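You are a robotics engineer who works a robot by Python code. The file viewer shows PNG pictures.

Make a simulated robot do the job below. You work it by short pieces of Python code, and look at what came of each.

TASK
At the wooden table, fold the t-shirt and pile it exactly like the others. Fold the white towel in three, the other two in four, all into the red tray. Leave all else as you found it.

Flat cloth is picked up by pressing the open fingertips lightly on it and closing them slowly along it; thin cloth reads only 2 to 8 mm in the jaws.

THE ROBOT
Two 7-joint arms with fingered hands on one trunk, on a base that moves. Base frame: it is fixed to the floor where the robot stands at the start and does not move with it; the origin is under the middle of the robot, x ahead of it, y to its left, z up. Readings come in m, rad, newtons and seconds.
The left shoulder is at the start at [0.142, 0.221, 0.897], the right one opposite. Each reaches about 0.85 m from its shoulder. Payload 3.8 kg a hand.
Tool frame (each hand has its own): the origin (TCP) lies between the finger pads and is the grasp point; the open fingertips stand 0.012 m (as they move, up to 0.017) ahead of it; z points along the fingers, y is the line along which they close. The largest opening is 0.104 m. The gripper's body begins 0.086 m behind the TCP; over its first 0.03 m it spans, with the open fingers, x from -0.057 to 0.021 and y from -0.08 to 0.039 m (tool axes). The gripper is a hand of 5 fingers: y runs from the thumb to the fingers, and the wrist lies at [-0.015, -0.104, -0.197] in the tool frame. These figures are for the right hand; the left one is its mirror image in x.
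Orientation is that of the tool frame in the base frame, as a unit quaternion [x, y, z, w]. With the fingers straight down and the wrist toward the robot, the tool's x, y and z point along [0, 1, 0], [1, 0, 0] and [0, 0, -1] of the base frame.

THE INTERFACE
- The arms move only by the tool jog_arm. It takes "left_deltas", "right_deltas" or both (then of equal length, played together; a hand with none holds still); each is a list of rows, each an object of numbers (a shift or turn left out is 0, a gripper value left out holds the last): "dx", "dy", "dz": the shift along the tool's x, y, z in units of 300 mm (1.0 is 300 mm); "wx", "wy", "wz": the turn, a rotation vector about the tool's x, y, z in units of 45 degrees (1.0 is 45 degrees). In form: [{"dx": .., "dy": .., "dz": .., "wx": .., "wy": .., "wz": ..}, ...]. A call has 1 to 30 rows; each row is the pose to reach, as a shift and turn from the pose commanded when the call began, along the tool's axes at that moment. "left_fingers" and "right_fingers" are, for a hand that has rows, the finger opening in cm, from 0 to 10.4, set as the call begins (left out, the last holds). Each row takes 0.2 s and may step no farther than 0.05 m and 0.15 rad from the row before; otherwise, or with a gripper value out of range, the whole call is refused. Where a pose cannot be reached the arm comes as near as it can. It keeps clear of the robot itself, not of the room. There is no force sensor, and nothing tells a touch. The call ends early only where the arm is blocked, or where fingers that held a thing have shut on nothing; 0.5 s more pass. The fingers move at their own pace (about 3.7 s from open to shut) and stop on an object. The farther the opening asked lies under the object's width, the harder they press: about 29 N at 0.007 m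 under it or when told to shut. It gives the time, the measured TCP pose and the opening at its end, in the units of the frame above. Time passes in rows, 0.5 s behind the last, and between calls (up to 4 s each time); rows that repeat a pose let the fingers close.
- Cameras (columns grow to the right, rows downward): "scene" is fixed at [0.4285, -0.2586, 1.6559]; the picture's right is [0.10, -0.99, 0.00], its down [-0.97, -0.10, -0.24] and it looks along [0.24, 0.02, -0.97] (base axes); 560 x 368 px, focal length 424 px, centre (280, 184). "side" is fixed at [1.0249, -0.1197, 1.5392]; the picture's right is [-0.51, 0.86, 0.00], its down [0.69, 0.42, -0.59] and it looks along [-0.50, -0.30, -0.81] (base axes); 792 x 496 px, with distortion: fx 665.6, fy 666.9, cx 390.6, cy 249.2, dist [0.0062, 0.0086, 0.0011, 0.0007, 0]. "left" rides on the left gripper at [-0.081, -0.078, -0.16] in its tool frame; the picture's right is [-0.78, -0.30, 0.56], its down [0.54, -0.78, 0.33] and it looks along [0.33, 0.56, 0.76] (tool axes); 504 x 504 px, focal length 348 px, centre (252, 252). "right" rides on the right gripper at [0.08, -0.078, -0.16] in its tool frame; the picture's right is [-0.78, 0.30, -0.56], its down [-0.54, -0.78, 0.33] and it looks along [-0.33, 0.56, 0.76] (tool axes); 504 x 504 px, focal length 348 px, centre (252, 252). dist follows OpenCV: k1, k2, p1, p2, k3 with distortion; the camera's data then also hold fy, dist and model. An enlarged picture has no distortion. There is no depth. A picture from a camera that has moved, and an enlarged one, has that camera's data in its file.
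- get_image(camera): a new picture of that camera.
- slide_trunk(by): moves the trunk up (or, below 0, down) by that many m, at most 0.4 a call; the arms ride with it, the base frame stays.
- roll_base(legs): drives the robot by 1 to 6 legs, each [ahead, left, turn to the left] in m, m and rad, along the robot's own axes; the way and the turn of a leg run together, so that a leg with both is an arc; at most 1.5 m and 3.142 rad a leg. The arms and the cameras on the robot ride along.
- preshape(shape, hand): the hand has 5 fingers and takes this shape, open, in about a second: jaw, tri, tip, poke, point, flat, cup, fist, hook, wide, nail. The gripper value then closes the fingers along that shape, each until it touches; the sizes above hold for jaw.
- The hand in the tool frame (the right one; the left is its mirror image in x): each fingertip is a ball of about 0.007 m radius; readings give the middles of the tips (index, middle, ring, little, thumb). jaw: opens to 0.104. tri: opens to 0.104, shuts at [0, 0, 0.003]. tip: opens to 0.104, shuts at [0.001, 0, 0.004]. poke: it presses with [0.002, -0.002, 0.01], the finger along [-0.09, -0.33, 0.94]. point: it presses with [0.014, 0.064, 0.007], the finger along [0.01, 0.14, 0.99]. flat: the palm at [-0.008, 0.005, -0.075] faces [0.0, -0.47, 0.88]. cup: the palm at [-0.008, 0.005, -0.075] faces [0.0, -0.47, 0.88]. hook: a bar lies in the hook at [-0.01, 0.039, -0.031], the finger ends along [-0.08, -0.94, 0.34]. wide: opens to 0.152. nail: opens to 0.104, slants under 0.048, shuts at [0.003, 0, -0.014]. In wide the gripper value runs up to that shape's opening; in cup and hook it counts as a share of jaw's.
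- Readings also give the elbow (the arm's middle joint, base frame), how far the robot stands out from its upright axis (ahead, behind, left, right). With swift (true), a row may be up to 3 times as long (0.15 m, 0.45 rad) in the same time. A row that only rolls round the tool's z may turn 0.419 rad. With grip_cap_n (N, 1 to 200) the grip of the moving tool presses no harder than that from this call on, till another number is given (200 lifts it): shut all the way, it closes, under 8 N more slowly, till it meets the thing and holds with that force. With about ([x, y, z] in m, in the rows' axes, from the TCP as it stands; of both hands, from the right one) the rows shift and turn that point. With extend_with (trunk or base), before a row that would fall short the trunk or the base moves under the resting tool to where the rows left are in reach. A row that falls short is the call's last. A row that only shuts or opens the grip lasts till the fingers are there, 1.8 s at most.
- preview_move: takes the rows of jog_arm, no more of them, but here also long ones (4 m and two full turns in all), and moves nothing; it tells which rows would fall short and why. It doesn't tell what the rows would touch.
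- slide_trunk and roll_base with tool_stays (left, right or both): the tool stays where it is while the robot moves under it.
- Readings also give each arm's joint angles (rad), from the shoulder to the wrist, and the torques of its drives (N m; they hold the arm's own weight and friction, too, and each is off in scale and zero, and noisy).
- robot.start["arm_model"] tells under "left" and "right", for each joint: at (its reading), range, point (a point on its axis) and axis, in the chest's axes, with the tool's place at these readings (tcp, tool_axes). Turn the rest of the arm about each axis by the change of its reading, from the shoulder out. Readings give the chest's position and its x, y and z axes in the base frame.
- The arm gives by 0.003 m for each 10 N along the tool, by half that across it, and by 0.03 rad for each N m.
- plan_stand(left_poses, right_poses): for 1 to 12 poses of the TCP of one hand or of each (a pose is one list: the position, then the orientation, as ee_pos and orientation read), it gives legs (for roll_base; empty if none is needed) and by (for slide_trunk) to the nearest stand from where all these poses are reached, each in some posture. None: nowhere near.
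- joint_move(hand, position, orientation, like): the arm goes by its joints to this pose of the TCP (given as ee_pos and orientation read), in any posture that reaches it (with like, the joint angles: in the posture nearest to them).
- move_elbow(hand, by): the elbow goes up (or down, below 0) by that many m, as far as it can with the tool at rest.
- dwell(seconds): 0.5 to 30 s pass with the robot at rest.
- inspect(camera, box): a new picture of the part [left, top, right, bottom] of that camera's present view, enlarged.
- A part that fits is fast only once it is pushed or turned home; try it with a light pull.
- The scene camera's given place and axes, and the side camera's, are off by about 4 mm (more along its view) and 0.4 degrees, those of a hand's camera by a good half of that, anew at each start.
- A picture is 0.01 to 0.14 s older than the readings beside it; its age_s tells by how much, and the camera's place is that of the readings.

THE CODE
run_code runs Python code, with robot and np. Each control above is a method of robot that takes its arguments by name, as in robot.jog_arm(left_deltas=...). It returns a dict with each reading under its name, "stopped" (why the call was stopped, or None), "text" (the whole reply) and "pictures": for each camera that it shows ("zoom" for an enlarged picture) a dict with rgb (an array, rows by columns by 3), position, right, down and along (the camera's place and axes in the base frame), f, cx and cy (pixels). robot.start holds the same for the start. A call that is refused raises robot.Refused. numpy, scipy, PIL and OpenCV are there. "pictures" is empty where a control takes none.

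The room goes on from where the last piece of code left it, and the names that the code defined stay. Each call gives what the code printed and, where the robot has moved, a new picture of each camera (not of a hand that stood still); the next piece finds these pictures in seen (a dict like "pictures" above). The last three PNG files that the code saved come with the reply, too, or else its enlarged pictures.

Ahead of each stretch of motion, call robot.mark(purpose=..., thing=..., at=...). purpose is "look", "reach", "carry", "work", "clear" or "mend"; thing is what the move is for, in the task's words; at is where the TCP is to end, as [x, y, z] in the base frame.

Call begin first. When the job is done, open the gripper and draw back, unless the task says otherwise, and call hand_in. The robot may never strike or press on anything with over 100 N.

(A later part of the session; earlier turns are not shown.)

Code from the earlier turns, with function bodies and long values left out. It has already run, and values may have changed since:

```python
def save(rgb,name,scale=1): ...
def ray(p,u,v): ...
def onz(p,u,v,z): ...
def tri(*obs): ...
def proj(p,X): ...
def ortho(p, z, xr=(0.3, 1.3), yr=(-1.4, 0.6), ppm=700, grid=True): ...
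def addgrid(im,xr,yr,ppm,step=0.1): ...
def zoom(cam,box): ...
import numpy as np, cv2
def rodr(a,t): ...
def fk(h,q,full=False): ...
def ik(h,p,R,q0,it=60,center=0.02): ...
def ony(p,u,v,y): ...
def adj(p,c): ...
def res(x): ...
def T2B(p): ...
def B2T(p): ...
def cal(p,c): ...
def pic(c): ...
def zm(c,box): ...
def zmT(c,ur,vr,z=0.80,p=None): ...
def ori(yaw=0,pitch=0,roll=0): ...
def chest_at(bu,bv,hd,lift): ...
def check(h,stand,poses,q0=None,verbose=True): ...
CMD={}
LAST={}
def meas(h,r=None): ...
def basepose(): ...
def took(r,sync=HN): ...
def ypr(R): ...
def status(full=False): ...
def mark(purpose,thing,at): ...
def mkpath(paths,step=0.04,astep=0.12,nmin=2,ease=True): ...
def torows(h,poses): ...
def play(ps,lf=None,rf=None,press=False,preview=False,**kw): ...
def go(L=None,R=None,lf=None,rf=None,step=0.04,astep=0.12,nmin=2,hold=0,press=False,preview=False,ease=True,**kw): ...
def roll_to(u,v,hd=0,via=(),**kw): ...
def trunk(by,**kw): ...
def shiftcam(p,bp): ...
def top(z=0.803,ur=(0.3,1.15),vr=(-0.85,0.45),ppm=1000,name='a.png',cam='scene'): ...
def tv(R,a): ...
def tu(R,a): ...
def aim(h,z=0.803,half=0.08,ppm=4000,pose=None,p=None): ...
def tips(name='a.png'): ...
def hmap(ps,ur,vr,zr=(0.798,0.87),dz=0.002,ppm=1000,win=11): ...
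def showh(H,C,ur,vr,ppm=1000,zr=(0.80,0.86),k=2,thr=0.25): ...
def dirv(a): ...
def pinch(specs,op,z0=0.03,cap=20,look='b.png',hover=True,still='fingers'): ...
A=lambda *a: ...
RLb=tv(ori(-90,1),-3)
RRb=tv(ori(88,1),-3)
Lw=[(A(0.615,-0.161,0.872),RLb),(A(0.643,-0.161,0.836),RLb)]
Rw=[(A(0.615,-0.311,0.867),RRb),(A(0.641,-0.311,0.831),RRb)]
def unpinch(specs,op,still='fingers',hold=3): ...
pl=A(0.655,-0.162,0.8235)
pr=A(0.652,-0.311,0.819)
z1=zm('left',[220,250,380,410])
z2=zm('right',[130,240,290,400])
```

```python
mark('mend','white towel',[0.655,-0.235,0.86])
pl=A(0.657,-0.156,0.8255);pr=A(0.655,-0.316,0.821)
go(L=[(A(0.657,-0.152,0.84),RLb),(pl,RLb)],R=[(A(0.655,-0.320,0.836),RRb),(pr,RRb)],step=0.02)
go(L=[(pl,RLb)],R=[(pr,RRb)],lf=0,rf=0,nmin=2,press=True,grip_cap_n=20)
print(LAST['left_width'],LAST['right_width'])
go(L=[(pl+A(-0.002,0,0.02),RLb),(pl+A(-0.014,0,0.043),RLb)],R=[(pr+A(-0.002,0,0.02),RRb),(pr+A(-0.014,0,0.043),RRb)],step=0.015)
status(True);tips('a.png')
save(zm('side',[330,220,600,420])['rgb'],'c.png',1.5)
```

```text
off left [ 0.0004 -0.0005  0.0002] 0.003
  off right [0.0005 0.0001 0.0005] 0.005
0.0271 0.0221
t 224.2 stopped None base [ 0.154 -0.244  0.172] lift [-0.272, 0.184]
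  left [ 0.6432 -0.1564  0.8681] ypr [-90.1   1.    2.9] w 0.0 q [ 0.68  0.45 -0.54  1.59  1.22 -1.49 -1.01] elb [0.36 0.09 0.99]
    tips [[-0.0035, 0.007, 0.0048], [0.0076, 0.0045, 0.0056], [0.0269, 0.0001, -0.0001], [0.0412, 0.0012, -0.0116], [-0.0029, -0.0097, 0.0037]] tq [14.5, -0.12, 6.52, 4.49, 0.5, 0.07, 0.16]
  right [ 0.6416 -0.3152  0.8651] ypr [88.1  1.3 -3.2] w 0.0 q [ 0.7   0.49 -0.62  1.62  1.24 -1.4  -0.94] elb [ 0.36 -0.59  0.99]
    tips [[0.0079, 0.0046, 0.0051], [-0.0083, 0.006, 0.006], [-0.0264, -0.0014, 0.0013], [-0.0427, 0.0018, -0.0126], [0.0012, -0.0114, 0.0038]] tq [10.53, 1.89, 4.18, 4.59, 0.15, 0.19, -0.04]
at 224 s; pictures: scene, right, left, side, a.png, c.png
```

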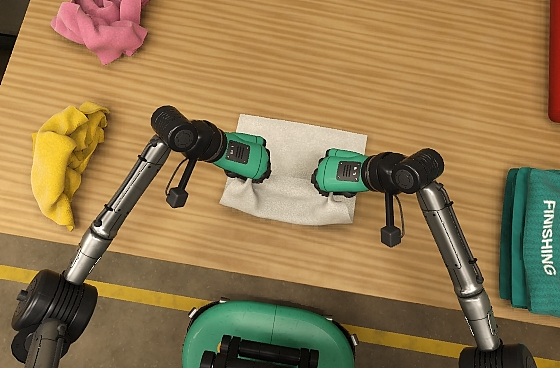

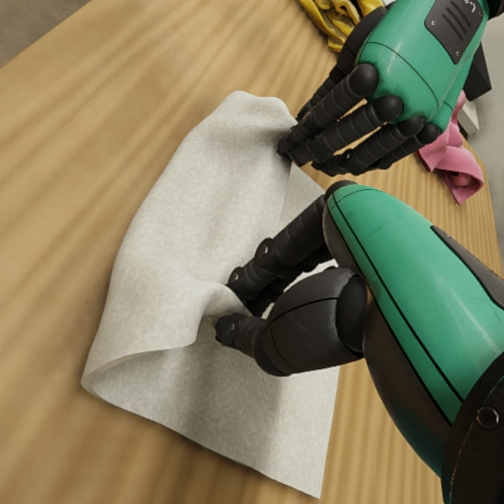

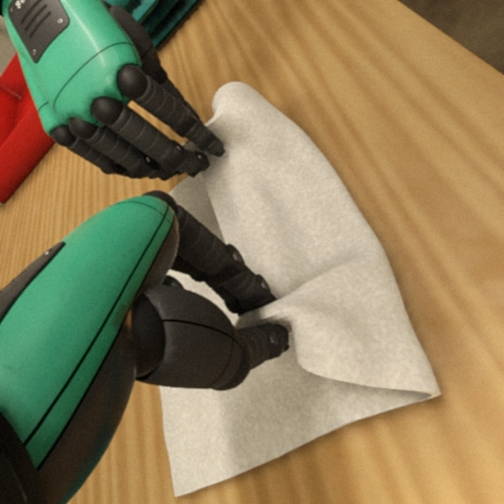

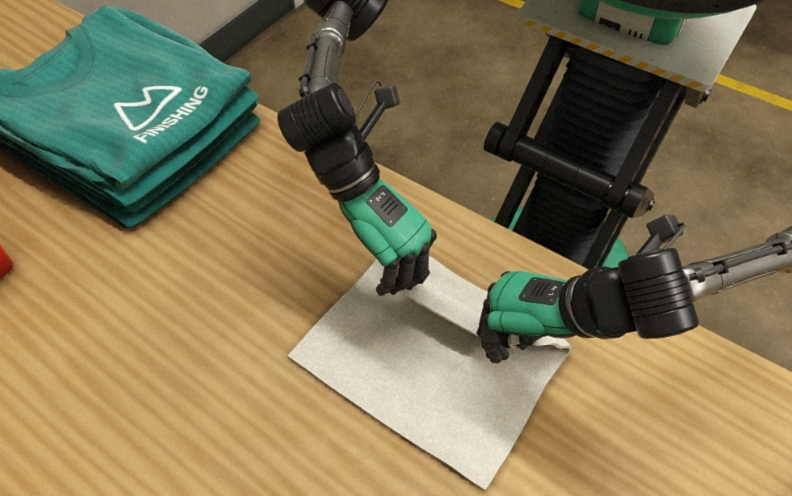

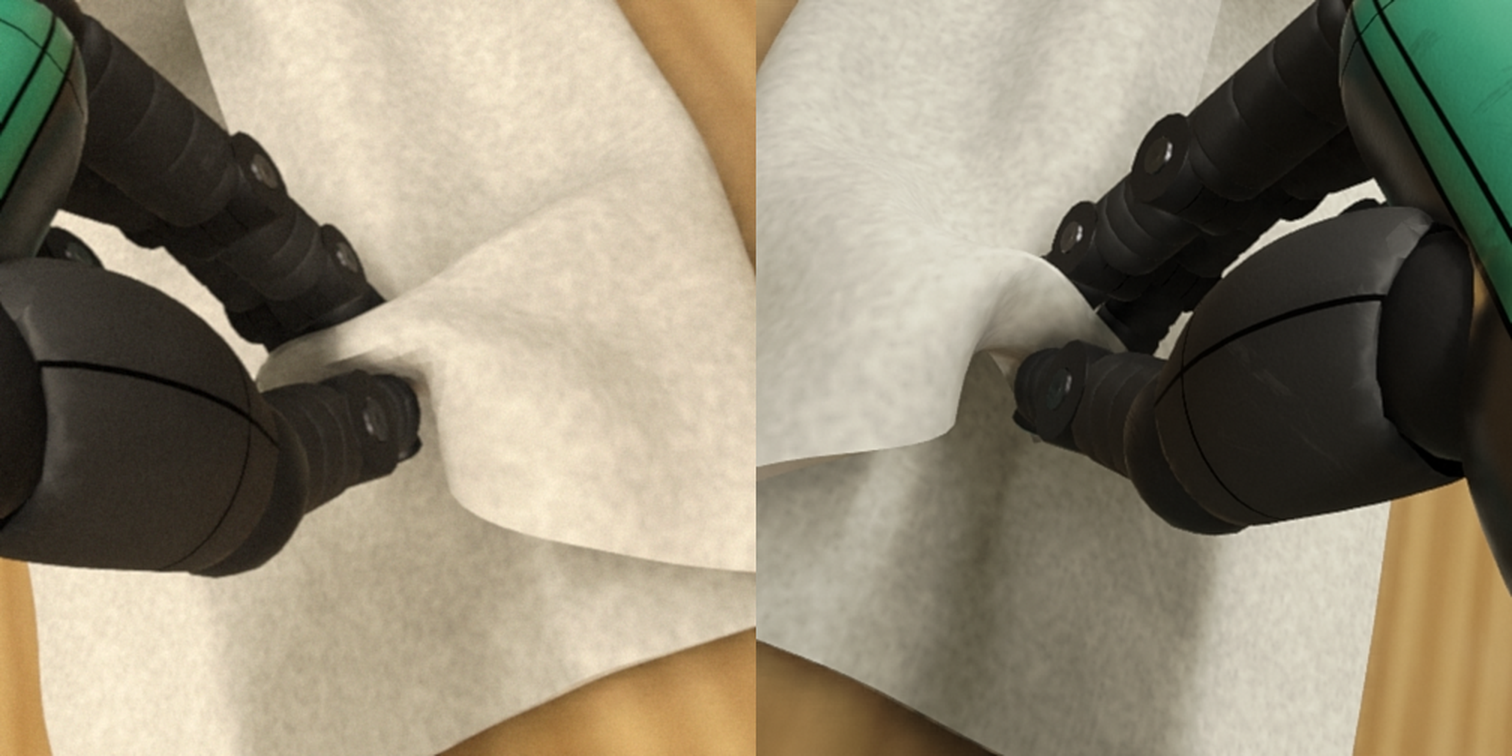

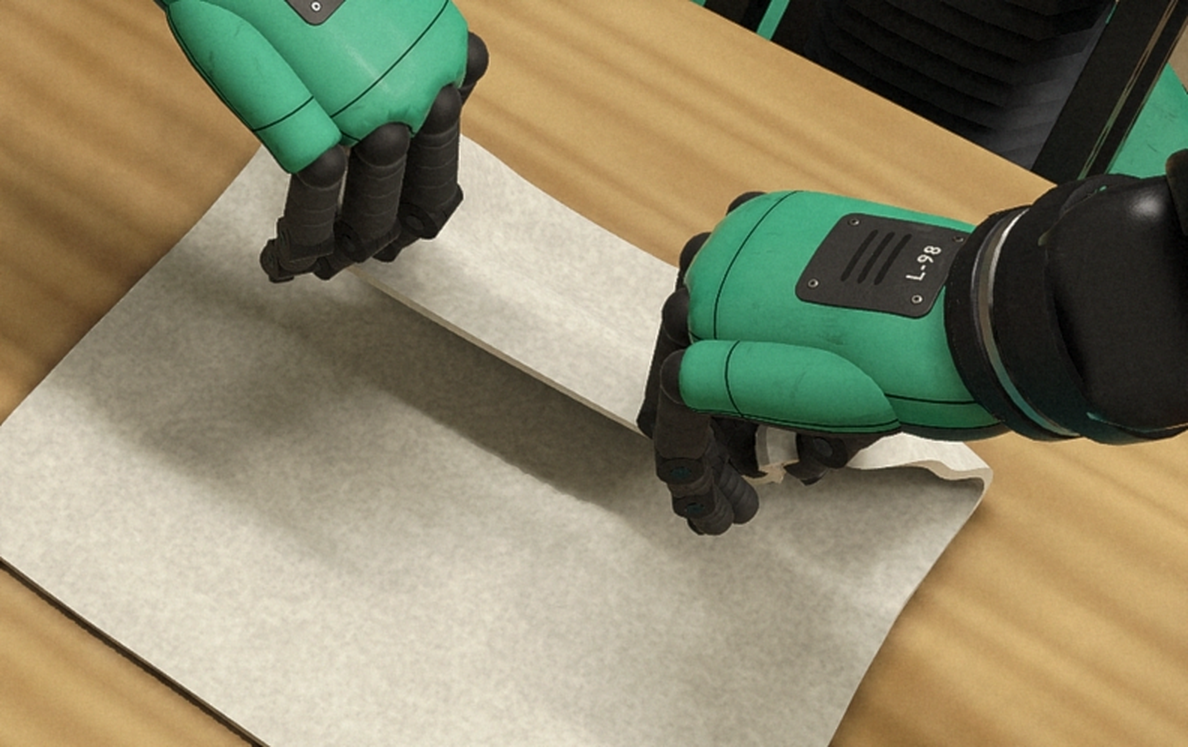

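```python
go(L=[(CMD['left'][0]+A(0.004,0.03,0.004),RLb)],R=[(CMD['right'][0]+A(0.004,-0.03,0.004),RRb)],lf=4.5,rf=4.5,nmin=7,ease=False,hold=1)
status()
z1=zm('left',[200,230,420,450]);z2=zm('right',[90,220,310,440])
save(np.hstack([z1['rgb'],z2['rgb']]),'a.png',1.4)
```

```text
t 226.0 stopped None base [ 0.154 -0.244  0.172] lift [-0.272, 0.184]
  left [ 0.6471 -0.126   0.8716] ypr [-90.    0.8   2.9] w 0.0451 q [ 0.67  0.5  -0.5   1.58  1.26 -1.52 -1.06] elb [0.36 0.1  0.99]
  right [ 0.646  -0.3456  0.8683] ypr [88.   1.2 -2.7] w 0.0456 q [ 0.7   0.54 -0.58  1.6   1.29 -1.43 -0.98] elb [ 0.36 -0.6   1.  ]
at 226 s; pictures: scene, right, left, side, a.png
```

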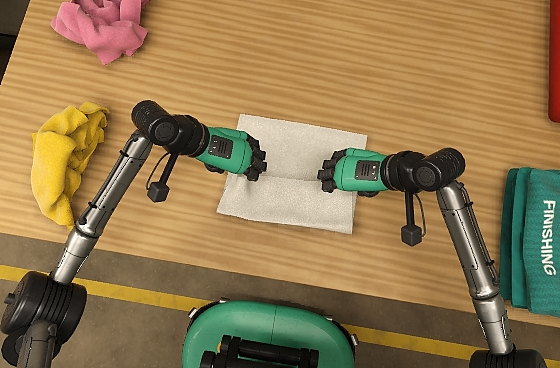

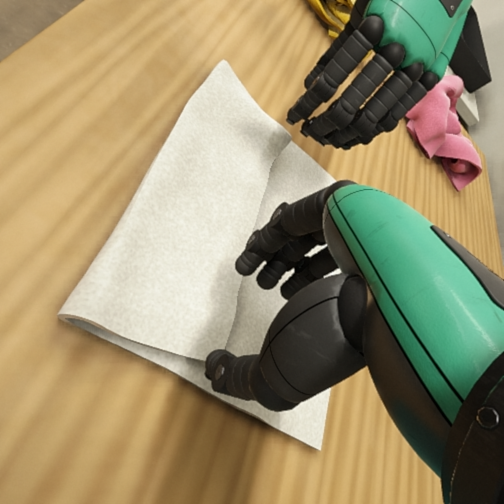

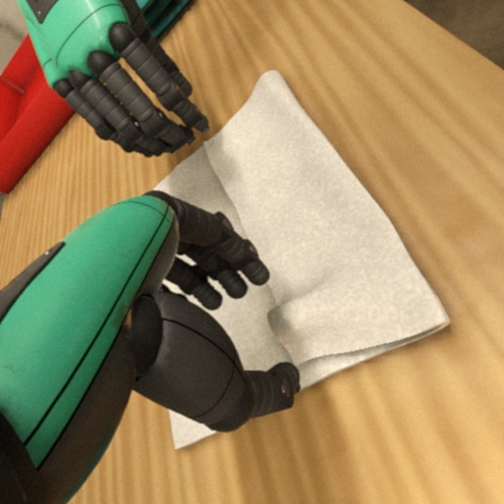

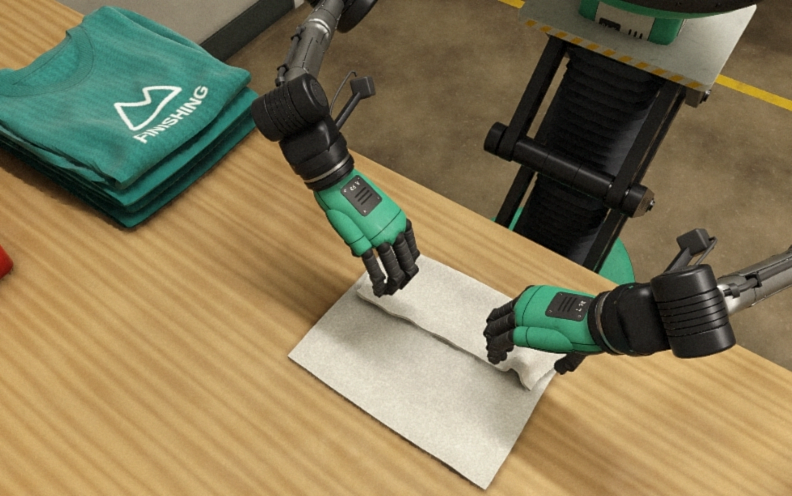

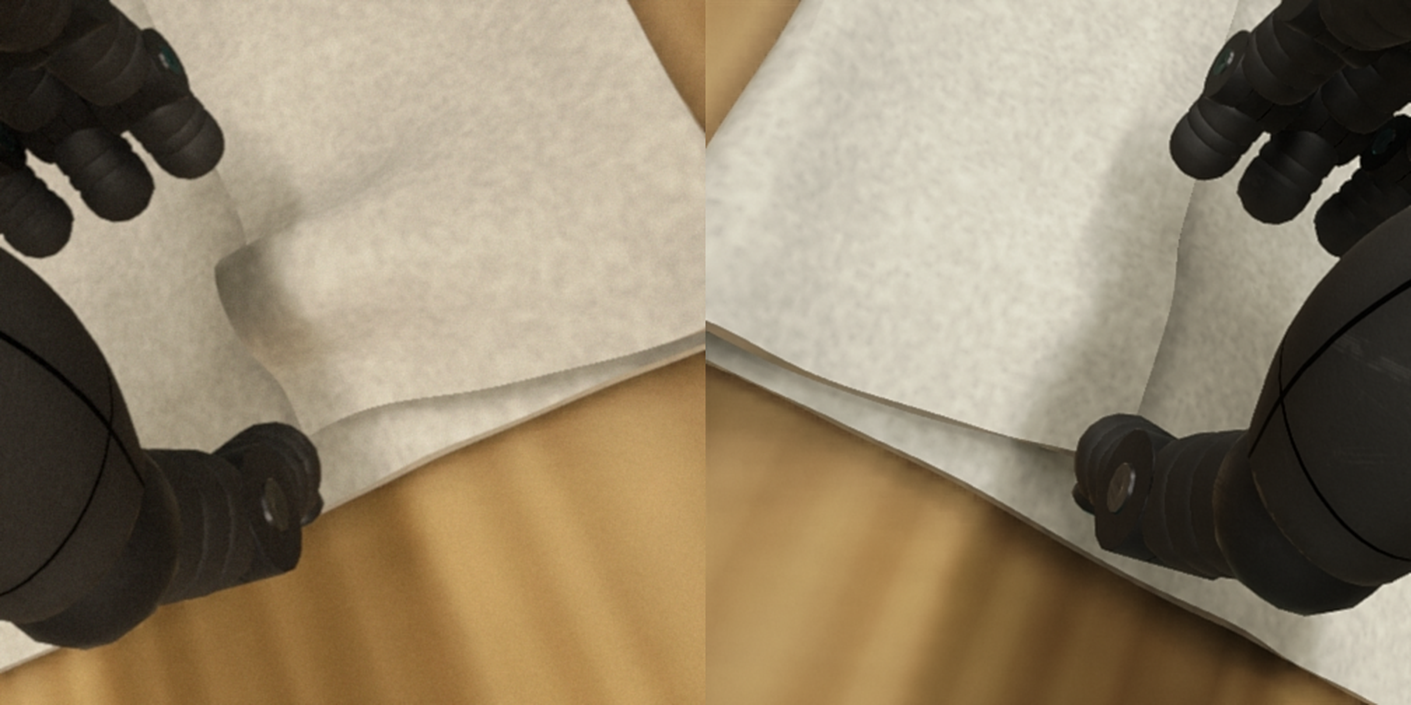

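```python
mark('reach','white towel',[0.768,-0.235,0.82])
RL=tv(ori(-86,3),-5);RR=tv(ori(83,3),-5)
Lw=[(A(0.762,-0.140,0.852),RL)];Rw=[(A(0.757,-0.332,0.848),RR)]
r=go(L=Lw+[(A(0.77,-0.14,0.815),RL)],R=Rw+[(A(0.765,-0.332,0.812),RR)],preview=True)
if 'every row' in r['text']:
    go(L=Lw,R=Rw,step=0.03);status()
    save(np.hstack([aim('left',0.805),aim('right',0.805)]),'a.png')
    top(0.806,(0.50,0.85),(-0.43,-0.03),2200,'b.png')
```

```text
preview 6 rows: every row is in reach
left fingertips at the last pose, as now bent (base frame): [[0.757, -0.211, 0.813], [0.774, -0.21, 0.815], [0.79, -0.21, 0.82], [0.804, -0.211, 0.834], [0.762, -0.15, 0.811]]
right fingertips at the last pose, as now bent (base frame): [[0.745, -0.341, 0.81], [0.762, -0.344, 0.812], [0.777, -0.347, 0.817], [0.792, -0.348, 0.83], [0.741, -0.402, 0.808]]
t 227.7 stopped None base [ 0.154 -0.244  0.172] lift [-0.272, 0.184]
  left [ 0.7614 -0.1406  0.8527] ypr [-86.4   3.4   5.3] w 0.0451 q [ 0.97  0.26 -0.54  0.94  1.22 -1.38 -1.32] elb [0.43 0.04 1.04]
  right [ 0.7564 -0.3319  0.8486] ypr [83.5  3.5 -4.9] w 0.0456 q [ 0.95  0.3  -0.61  1.01  1.26 -1.31 -1.22] elb [ 0.42 -0.53  1.03]
at 228 s; pictures: scene, right, left, side, a.png, b.png
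```

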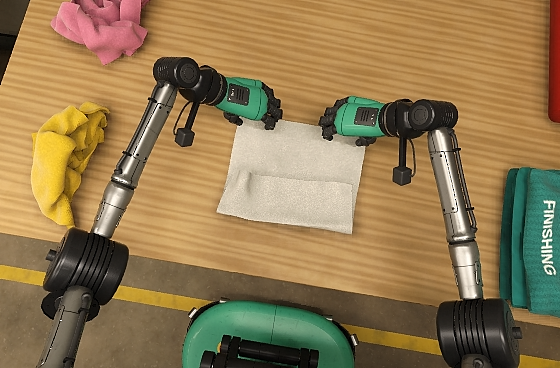

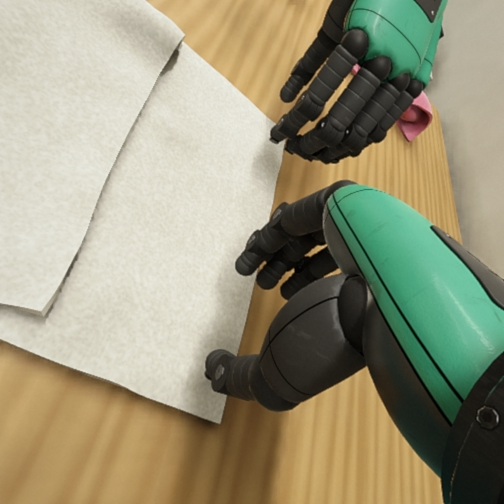

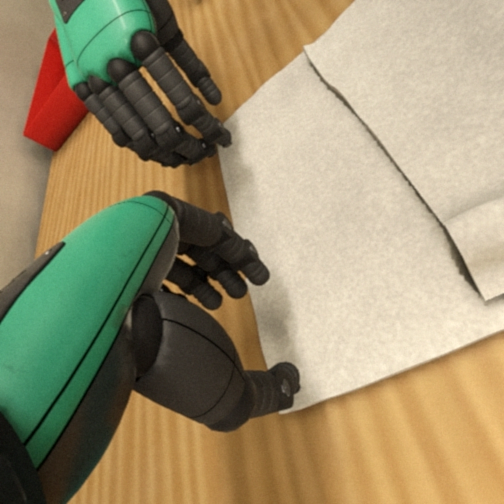

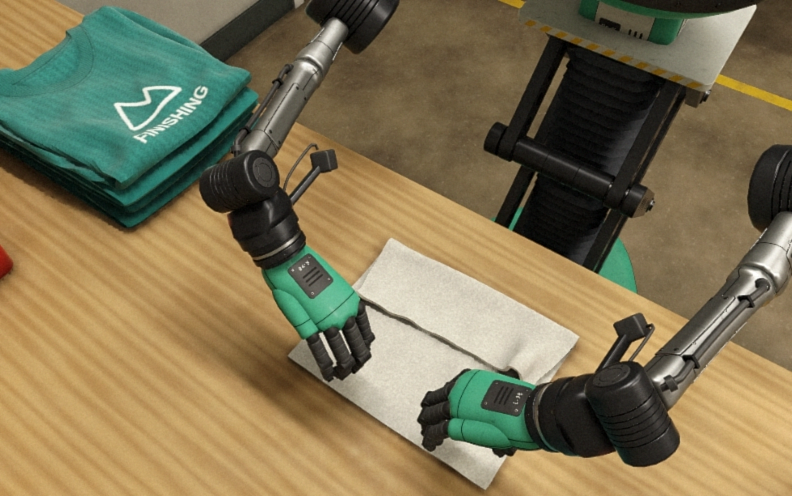

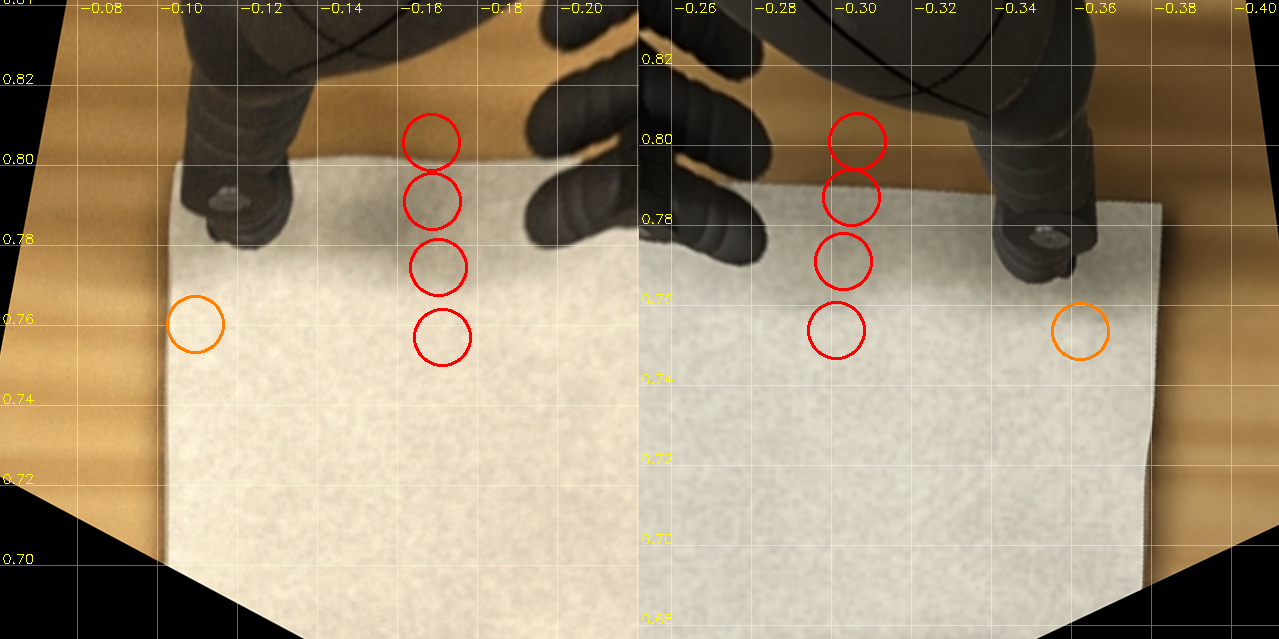

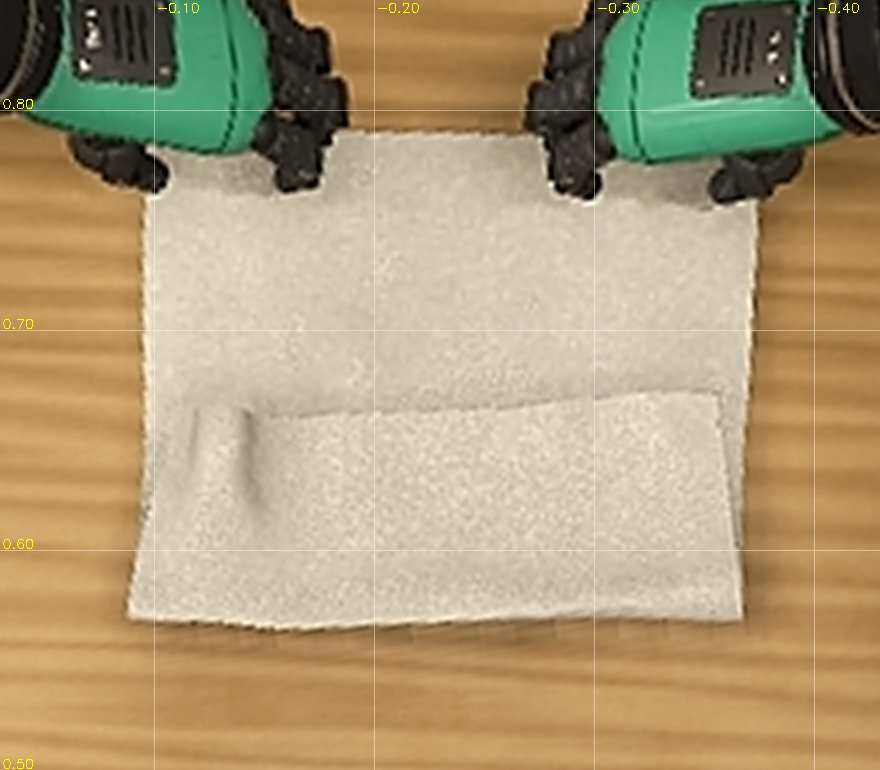

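```python
RL=tv(ori(-88,3),-5);RR=tv(ori(86,3),-5)
sp={'left':(A(0.7765,-0.144,0.8150),RL),'right':(A(0.770,-0.336,0.8115),RR)}
r=go(L=[(sp['left'][0]+[0,0,0.018],RL),sp['left']],R=[(sp['right'][0]+[0,0,0.018],RR),sp['right']],preview=True)
if 'every row' in r['text']:
    pinch(sp,4.5,z0=0.018)
    status(True);tips('a.png')
```

```text
preview 3 rows: every row is in reach
left fingertips at the last pose, as now bent (base frame): [[0.762, -0.214, 0.812], [0.779, -0.214, 0.814], [0.796, -0.214, 0.819], [0.81, -0.216, 0.833], [0.769, -0.153, 0.81]]
right fingertips at the last pose, as now bent (base frame): [[0.749, -0.345, 0.809], [0.766, -0.347, 0.811], [0.782, -0.35, 0.816], [0.797, -0.35, 0.829], [0.748, -0.407, 0.807]]
  off left [ 0.0002 -0.0004  0.0058] 0.004
  off right [-0.0004  0.0003  0.0037] 0.004
  off left [0.0009 0.0003 0.0051] 0.006
  off right [-0.      0.0009  0.0042] 0.005
left w 0.0002 tips y [0.001, 0.0022, -0.0005, 0.0018, -0.0152]
right w 0.0006 tips y [0.003, 0.0031, -0.0001, 0.0014, -0.0184]
t 231.1 stopped None base [ 0.154 -0.244  0.172] lift [-0.272, 0.184]
  left [ 0.778  -0.164   0.8201] ypr [-88.2   3.    5.3] w 0.0002 q [ 1.09  0.12 -0.55  0.58  1.21 -1.3  -1.5 ] elb [ 0.45 -0.    1.06]
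    tips [[-0.0071, 0.001, 0.0045], [0.0107, 0.0022, 0.0033], [0.0281, -0.0005, 0.0006], [0.0424, 0.0018, -0.0127], [0.0022, -0.0152, 0.0028]] tq [13.69, -2.68, 2.86, 3.39, 0.4, 0.09, 0.12]
  right [ 0.7713 -0.3149  0.8157] ypr [86.3  3.5 -5.2] w 0.0006 q [ 1.03  0.17 -0.62  0.71  1.26 -1.26 -1.4 ] elb [ 0.44 -0.5   1.05]
    tips [[0.0069, 0.003, 0.0037], [-0.0112, 0.0031, 0.0052], [-0.0275, -0.0001, 0.0008], [-0.0432, 0.0014, -0.0126], [-0.0021, -0.0184, 0.0031]] tq [11.01, 0.0, 1.76, 3.57, 0.09, 0.07, -0.1]
at 231 s; pictures: scene, right, left, side, b.png, a.png
```

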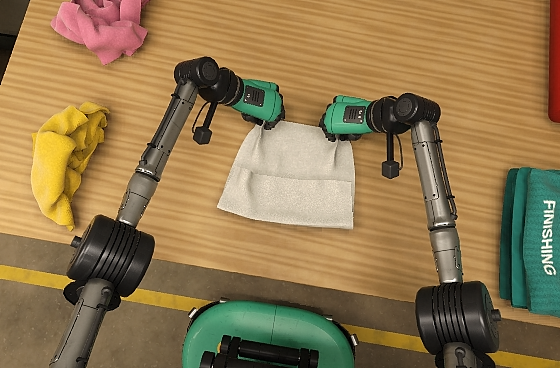

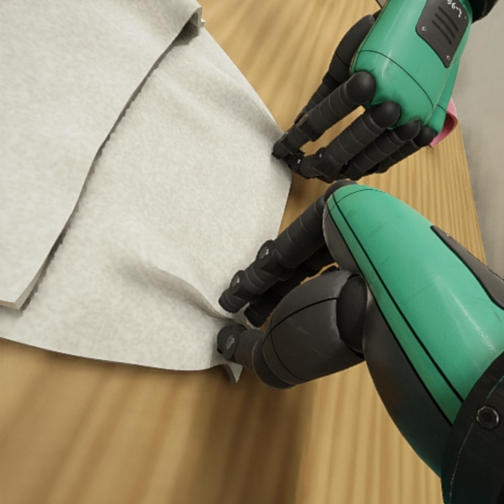

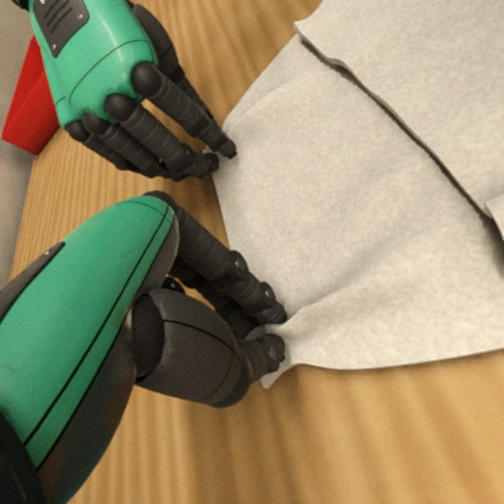

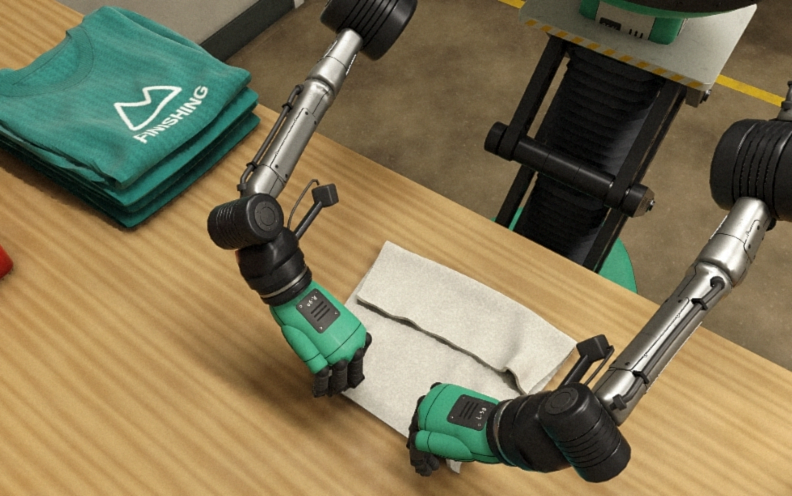

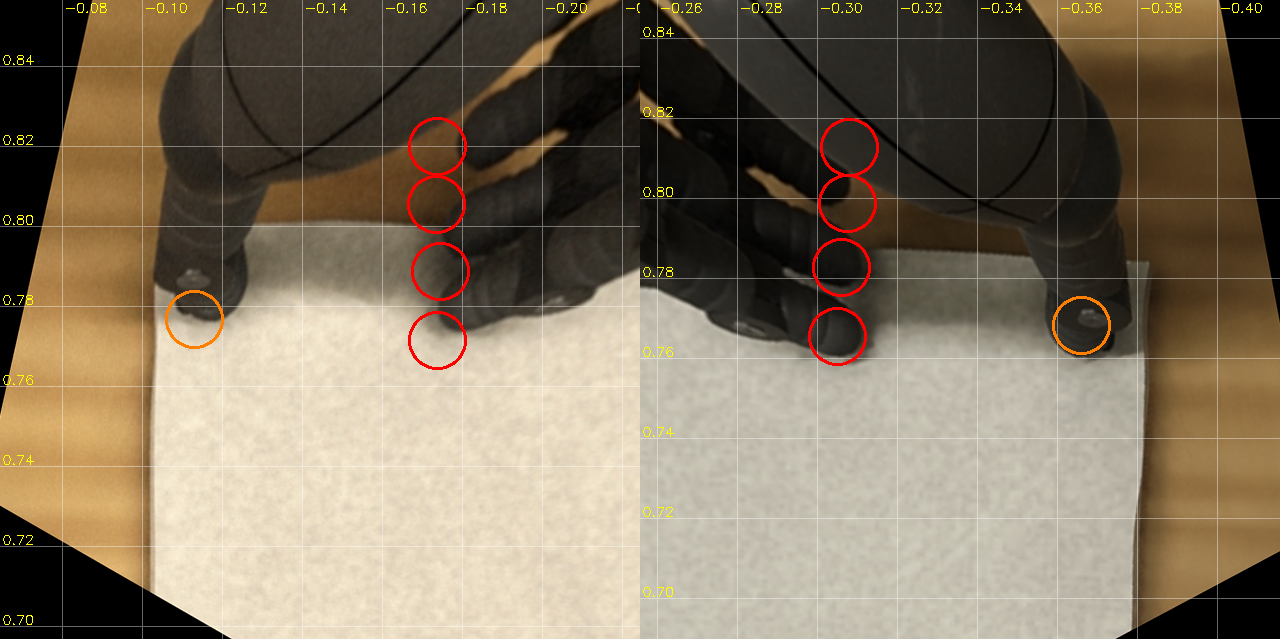

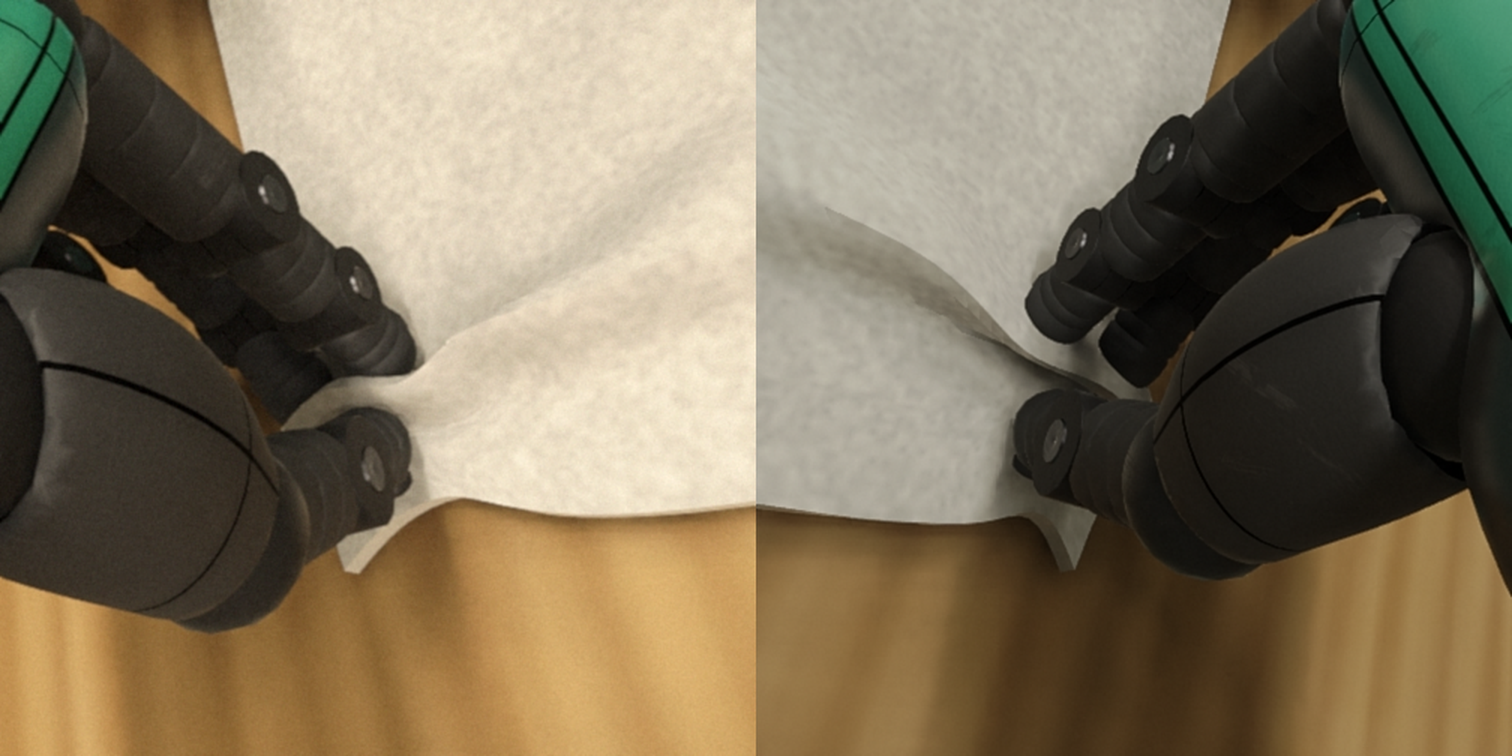

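```python
mark('work','white towel',[0.635,-0.232,0.868])
def foldpath(pts,vl,vr,du=0,yl=-88,yr=86,dz=0.005):
    n=len(pts)
    Lw=[(A(u+du,vl[0]+(vl[1]-vl[0])*(i+1)/n,z+dz),tv(ori(yl,2),a)) for i,(u,z,a) in enumerate(pts)]
    Rw=[(A(u,vr[0]+(vr[1]-vr[0])*(i+1)/n,z),tv(ori(yr,2),a)) for i,(u,z,a) in enumerate(pts)]
    return Lw,Rw
Lw,Rw=foldpath([(0.765,0.836,-12),(0.735,0.872,-30),(0.693,0.893,-48),(0.66,0.879,-58),(0.637,0.865,-60)],(-0.164,-0.156),(-0.315,-0.308),du=0.002)
r=go(L=Lw,R=Rw,step=0.02,preview=True)
if 'every row' in r['text']:
    go(L=Lw,R=Rw,step=0.02);status()
    top(0.812,(0.50,0.85),(-0.43,-0.03),2200,'b.png')
    save(zm('side',[300,200,620,460])['rgb'],'a.png',1.5)
```

```text
preview 11 rows: every row is in reach
left fingertips at the last pose, as now bent (base frame): [[0.631, -0.191, 0.863], [0.638, -0.191, 0.877], [0.645, -0.188, 0.894], [0.642, -0.189, 0.913], [0.635, -0.176, 0.87]]
right fingertips at the last pose, as now bent (base frame): [[0.621, -0.338, 0.858], [0.629, -0.338, 0.873], [0.634, -0.343, 0.888], [0.631, -0.344, 0.908], [0.623, -0.355, 0.864]]
t 234.2 stopped None base [ 0.154 -0.244  0.172] lift [-0.272, 0.184]
  left [ 0.6395 -0.1562  0.8705] ypr [-90.6   2.7  59.9] w 0.0 q [ 0.05  0.64 -0.45  2.1   0.71 -0.54 -1.37] elb [0.21 0.14 0.96]
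  right [ 0.6367 -0.3082  0.8643] ypr [ 89.5   4.5 -60.1] w 0.0 q [ 0.09  0.65 -0.55  2.09  0.54 -0.47 -1.17] elb [ 0.22 -0.63  0.95]
at 234 s; pictures: scene, right, left, side, b.png, a.png
```

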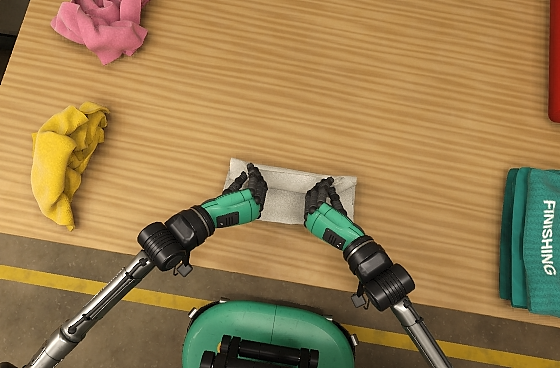

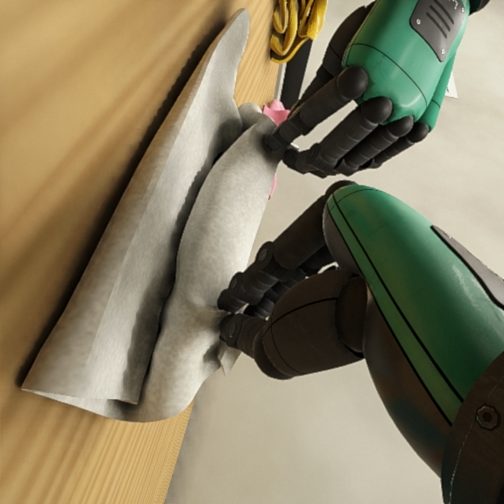

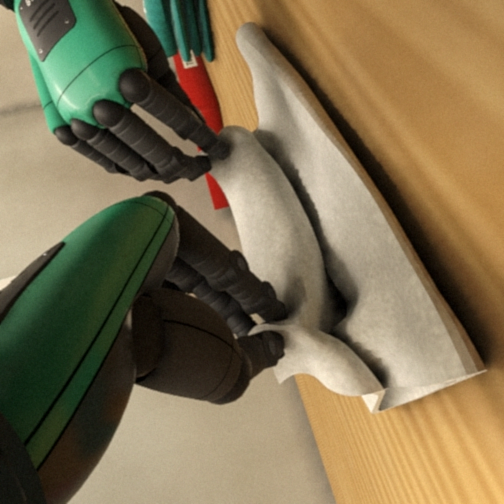

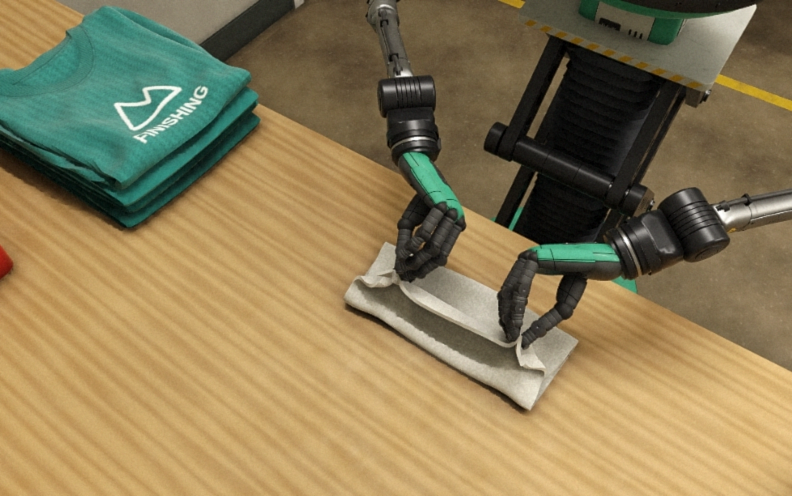

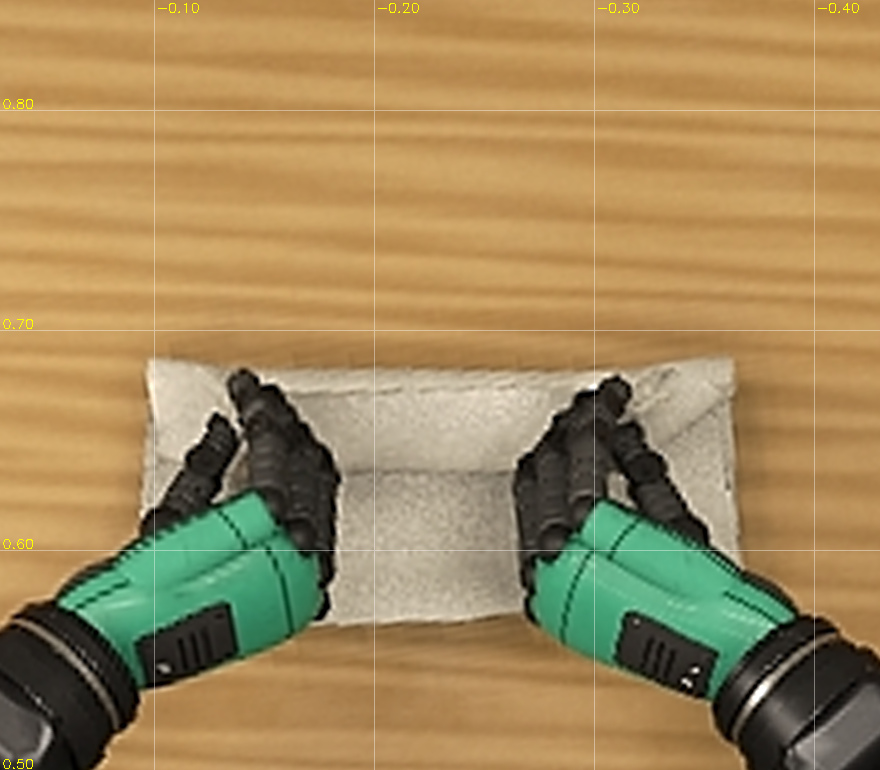

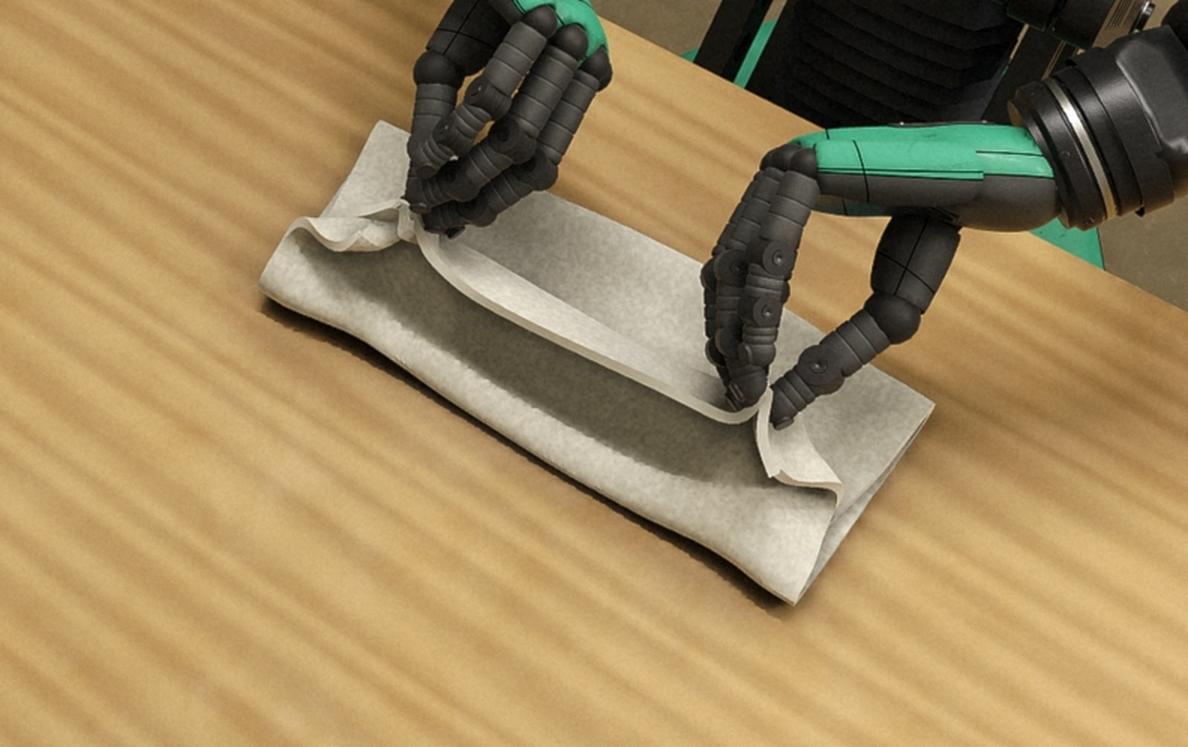

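```python
Lw,Rw=foldpath([(0.622,0.861,-65),(0.607,0.856,-68)],(-0.156,-0.156),(-0.308,-0.308),du=0.002)
r=go(L=Lw,R=Rw,step=0.015,preview=True)
if 'every row' in r['text']:
    go(L=Lw,R=Rw,step=0.015);status()
    top(0.812,(0.50,0.85),(-0.43,-0.03),2200,'b.png')
    save(zm('side',[300,200,620,460])['rgb'],'a.png',1.5)
```

```text
preview 4 rows: every row is in reach
left fingertips at the last pose, as now bent (base frame): [[0.601, -0.189, 0.853], [0.608, -0.188, 0.87], [0.611, -0.187, 0.886], [0.605, -0.187, 0.905], [0.604, -0.175, 0.86]]
right fingertips at the last pose, as now bent (base frame): [[0.592, -0.335, 0.849], [0.599, -0.336, 0.865], [0.601, -0.341, 0.881], [0.595, -0.342, 0.901], [0.593, -0.349, 0.854]]
t 235.4 stopped None base [ 0.154 -0.244  0.172] lift [-0.272, 0.184]
  left [ 0.6088 -0.1563  0.8609] ypr [-91.2   2.7  68.1] w 0.0 q [-0.12  0.67 -0.45  2.14  0.62 -0.3  -1.44] elb [0.17 0.15 0.96]
  right [ 0.607  -0.3082  0.8566] ypr [ 90.3   4.6 -68.2] w 0.0 q [-0.09  0.64 -0.52  2.12  0.38 -0.28 -1.22] elb [ 0.17 -0.63  0.95]
at 236 s; pictures: scene, right, left, side, b.png, a.png
```

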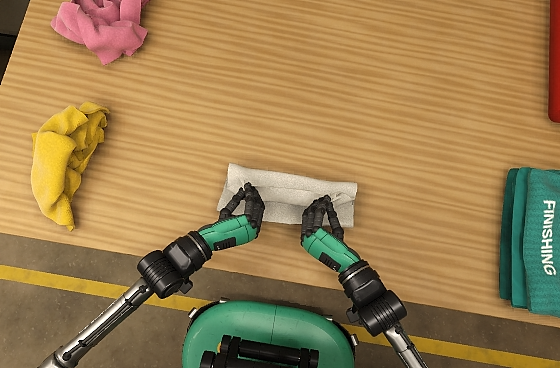

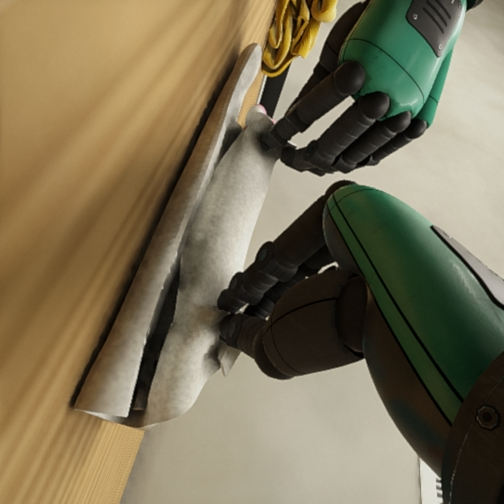

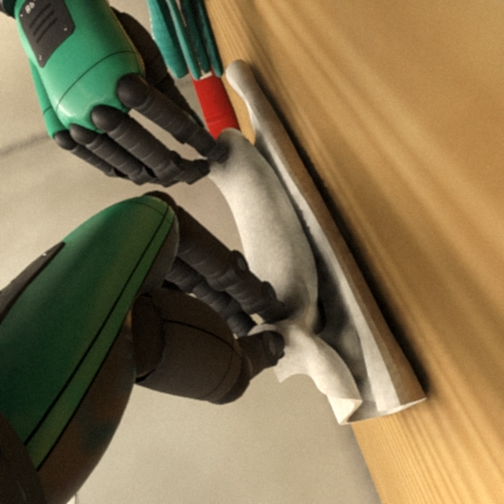

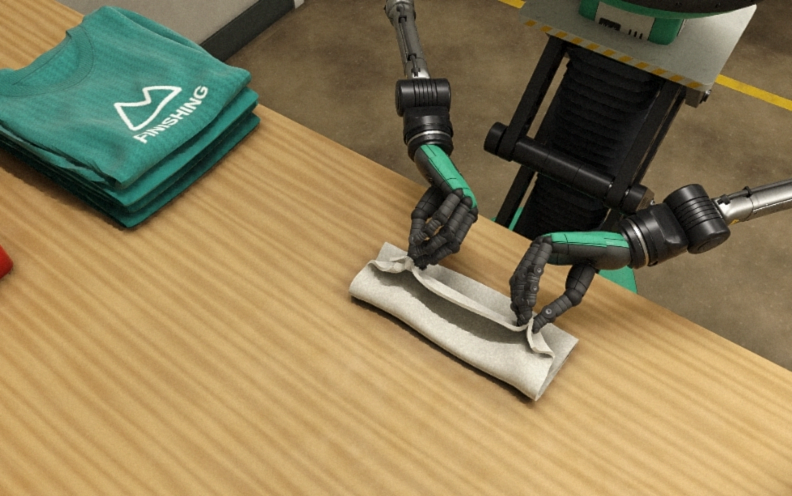

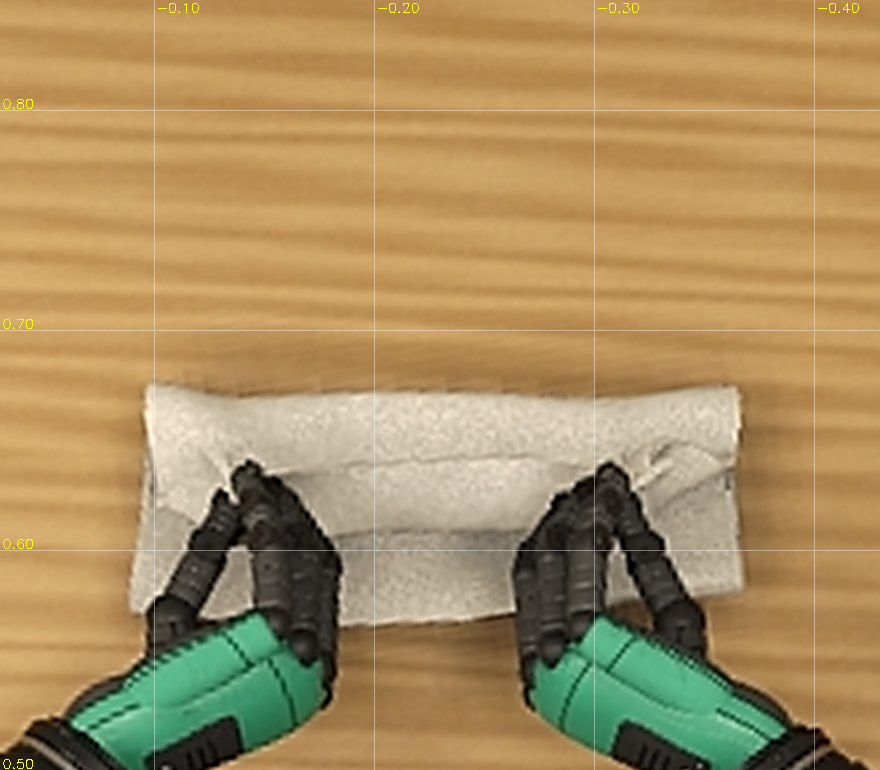

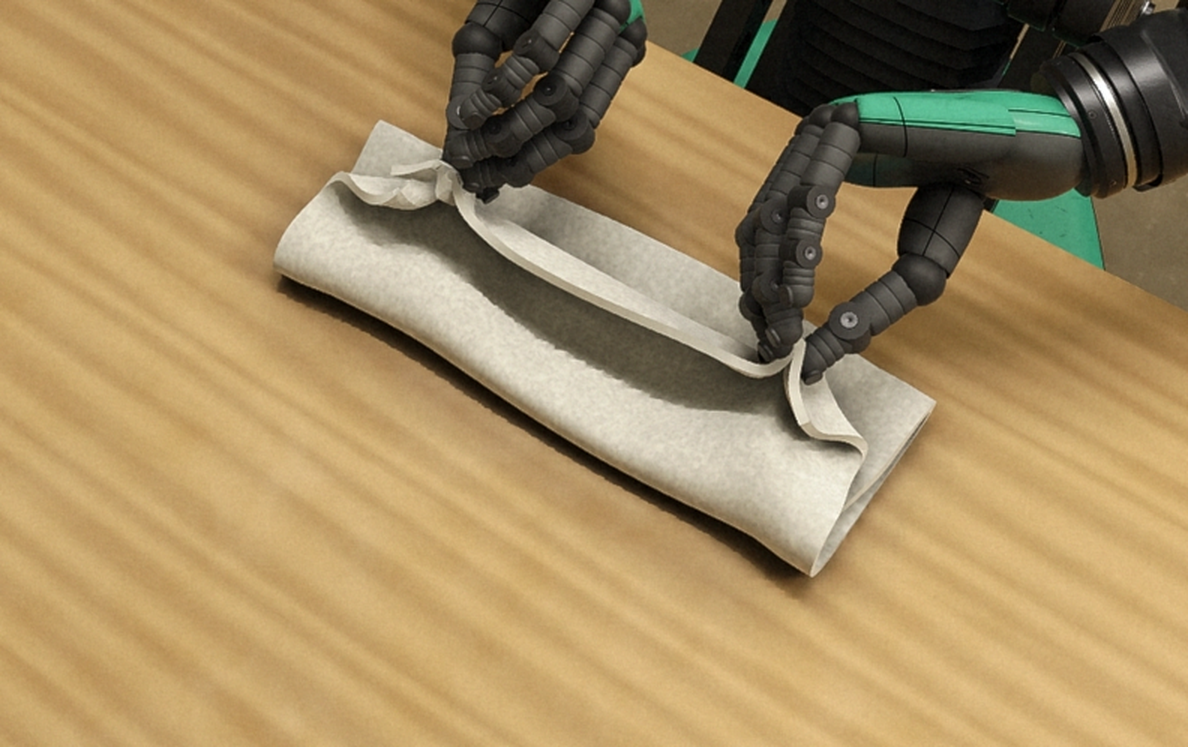

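```python
mark('clear','white towel',[0.58,-0.232,0.88])
RLe=tv(ori(-88,2),-70);RRe=tv(ori(86,2),-70)
go(L=[(A(0.606,-0.146,0.861),RLe),(A(0.58,-0.125,0.872),RLe)],R=[(A(0.604,-0.318,0.857),RRe),(A(0.578,-0.339,0.868),RRe)],lf=4.0,rf=4.0,nmin=7,ease=False)
status()
top(0.815,(0.50,0.85),(-0.43,-0.03),2200,'b.png')
save(zm('side',[300,200,620,460])['rgb'],'a.png',1.5)
```

```text
t 237.8 stopped None base [ 0.154 -0.244  0.172] lift [-0.272, 0.184]
  left [ 0.5804 -0.1245  0.872 ] ypr [-91.3   2.3  70.4] w 0.0397 q [-0.28  0.82 -0.36  2.23  0.63 -0.19 -1.42] elb [0.14 0.18 0.99]
  right [ 0.5784 -0.339   0.8678] ypr [ 90.7   4.4 -69.9] w 0.0407 q [-0.24  0.76 -0.43  2.22  0.38 -0.19 -1.2 ] elb [ 0.15 -0.66  0.98]
at 238 s; pictures: scene, right, left, side, b.png, a.png
```

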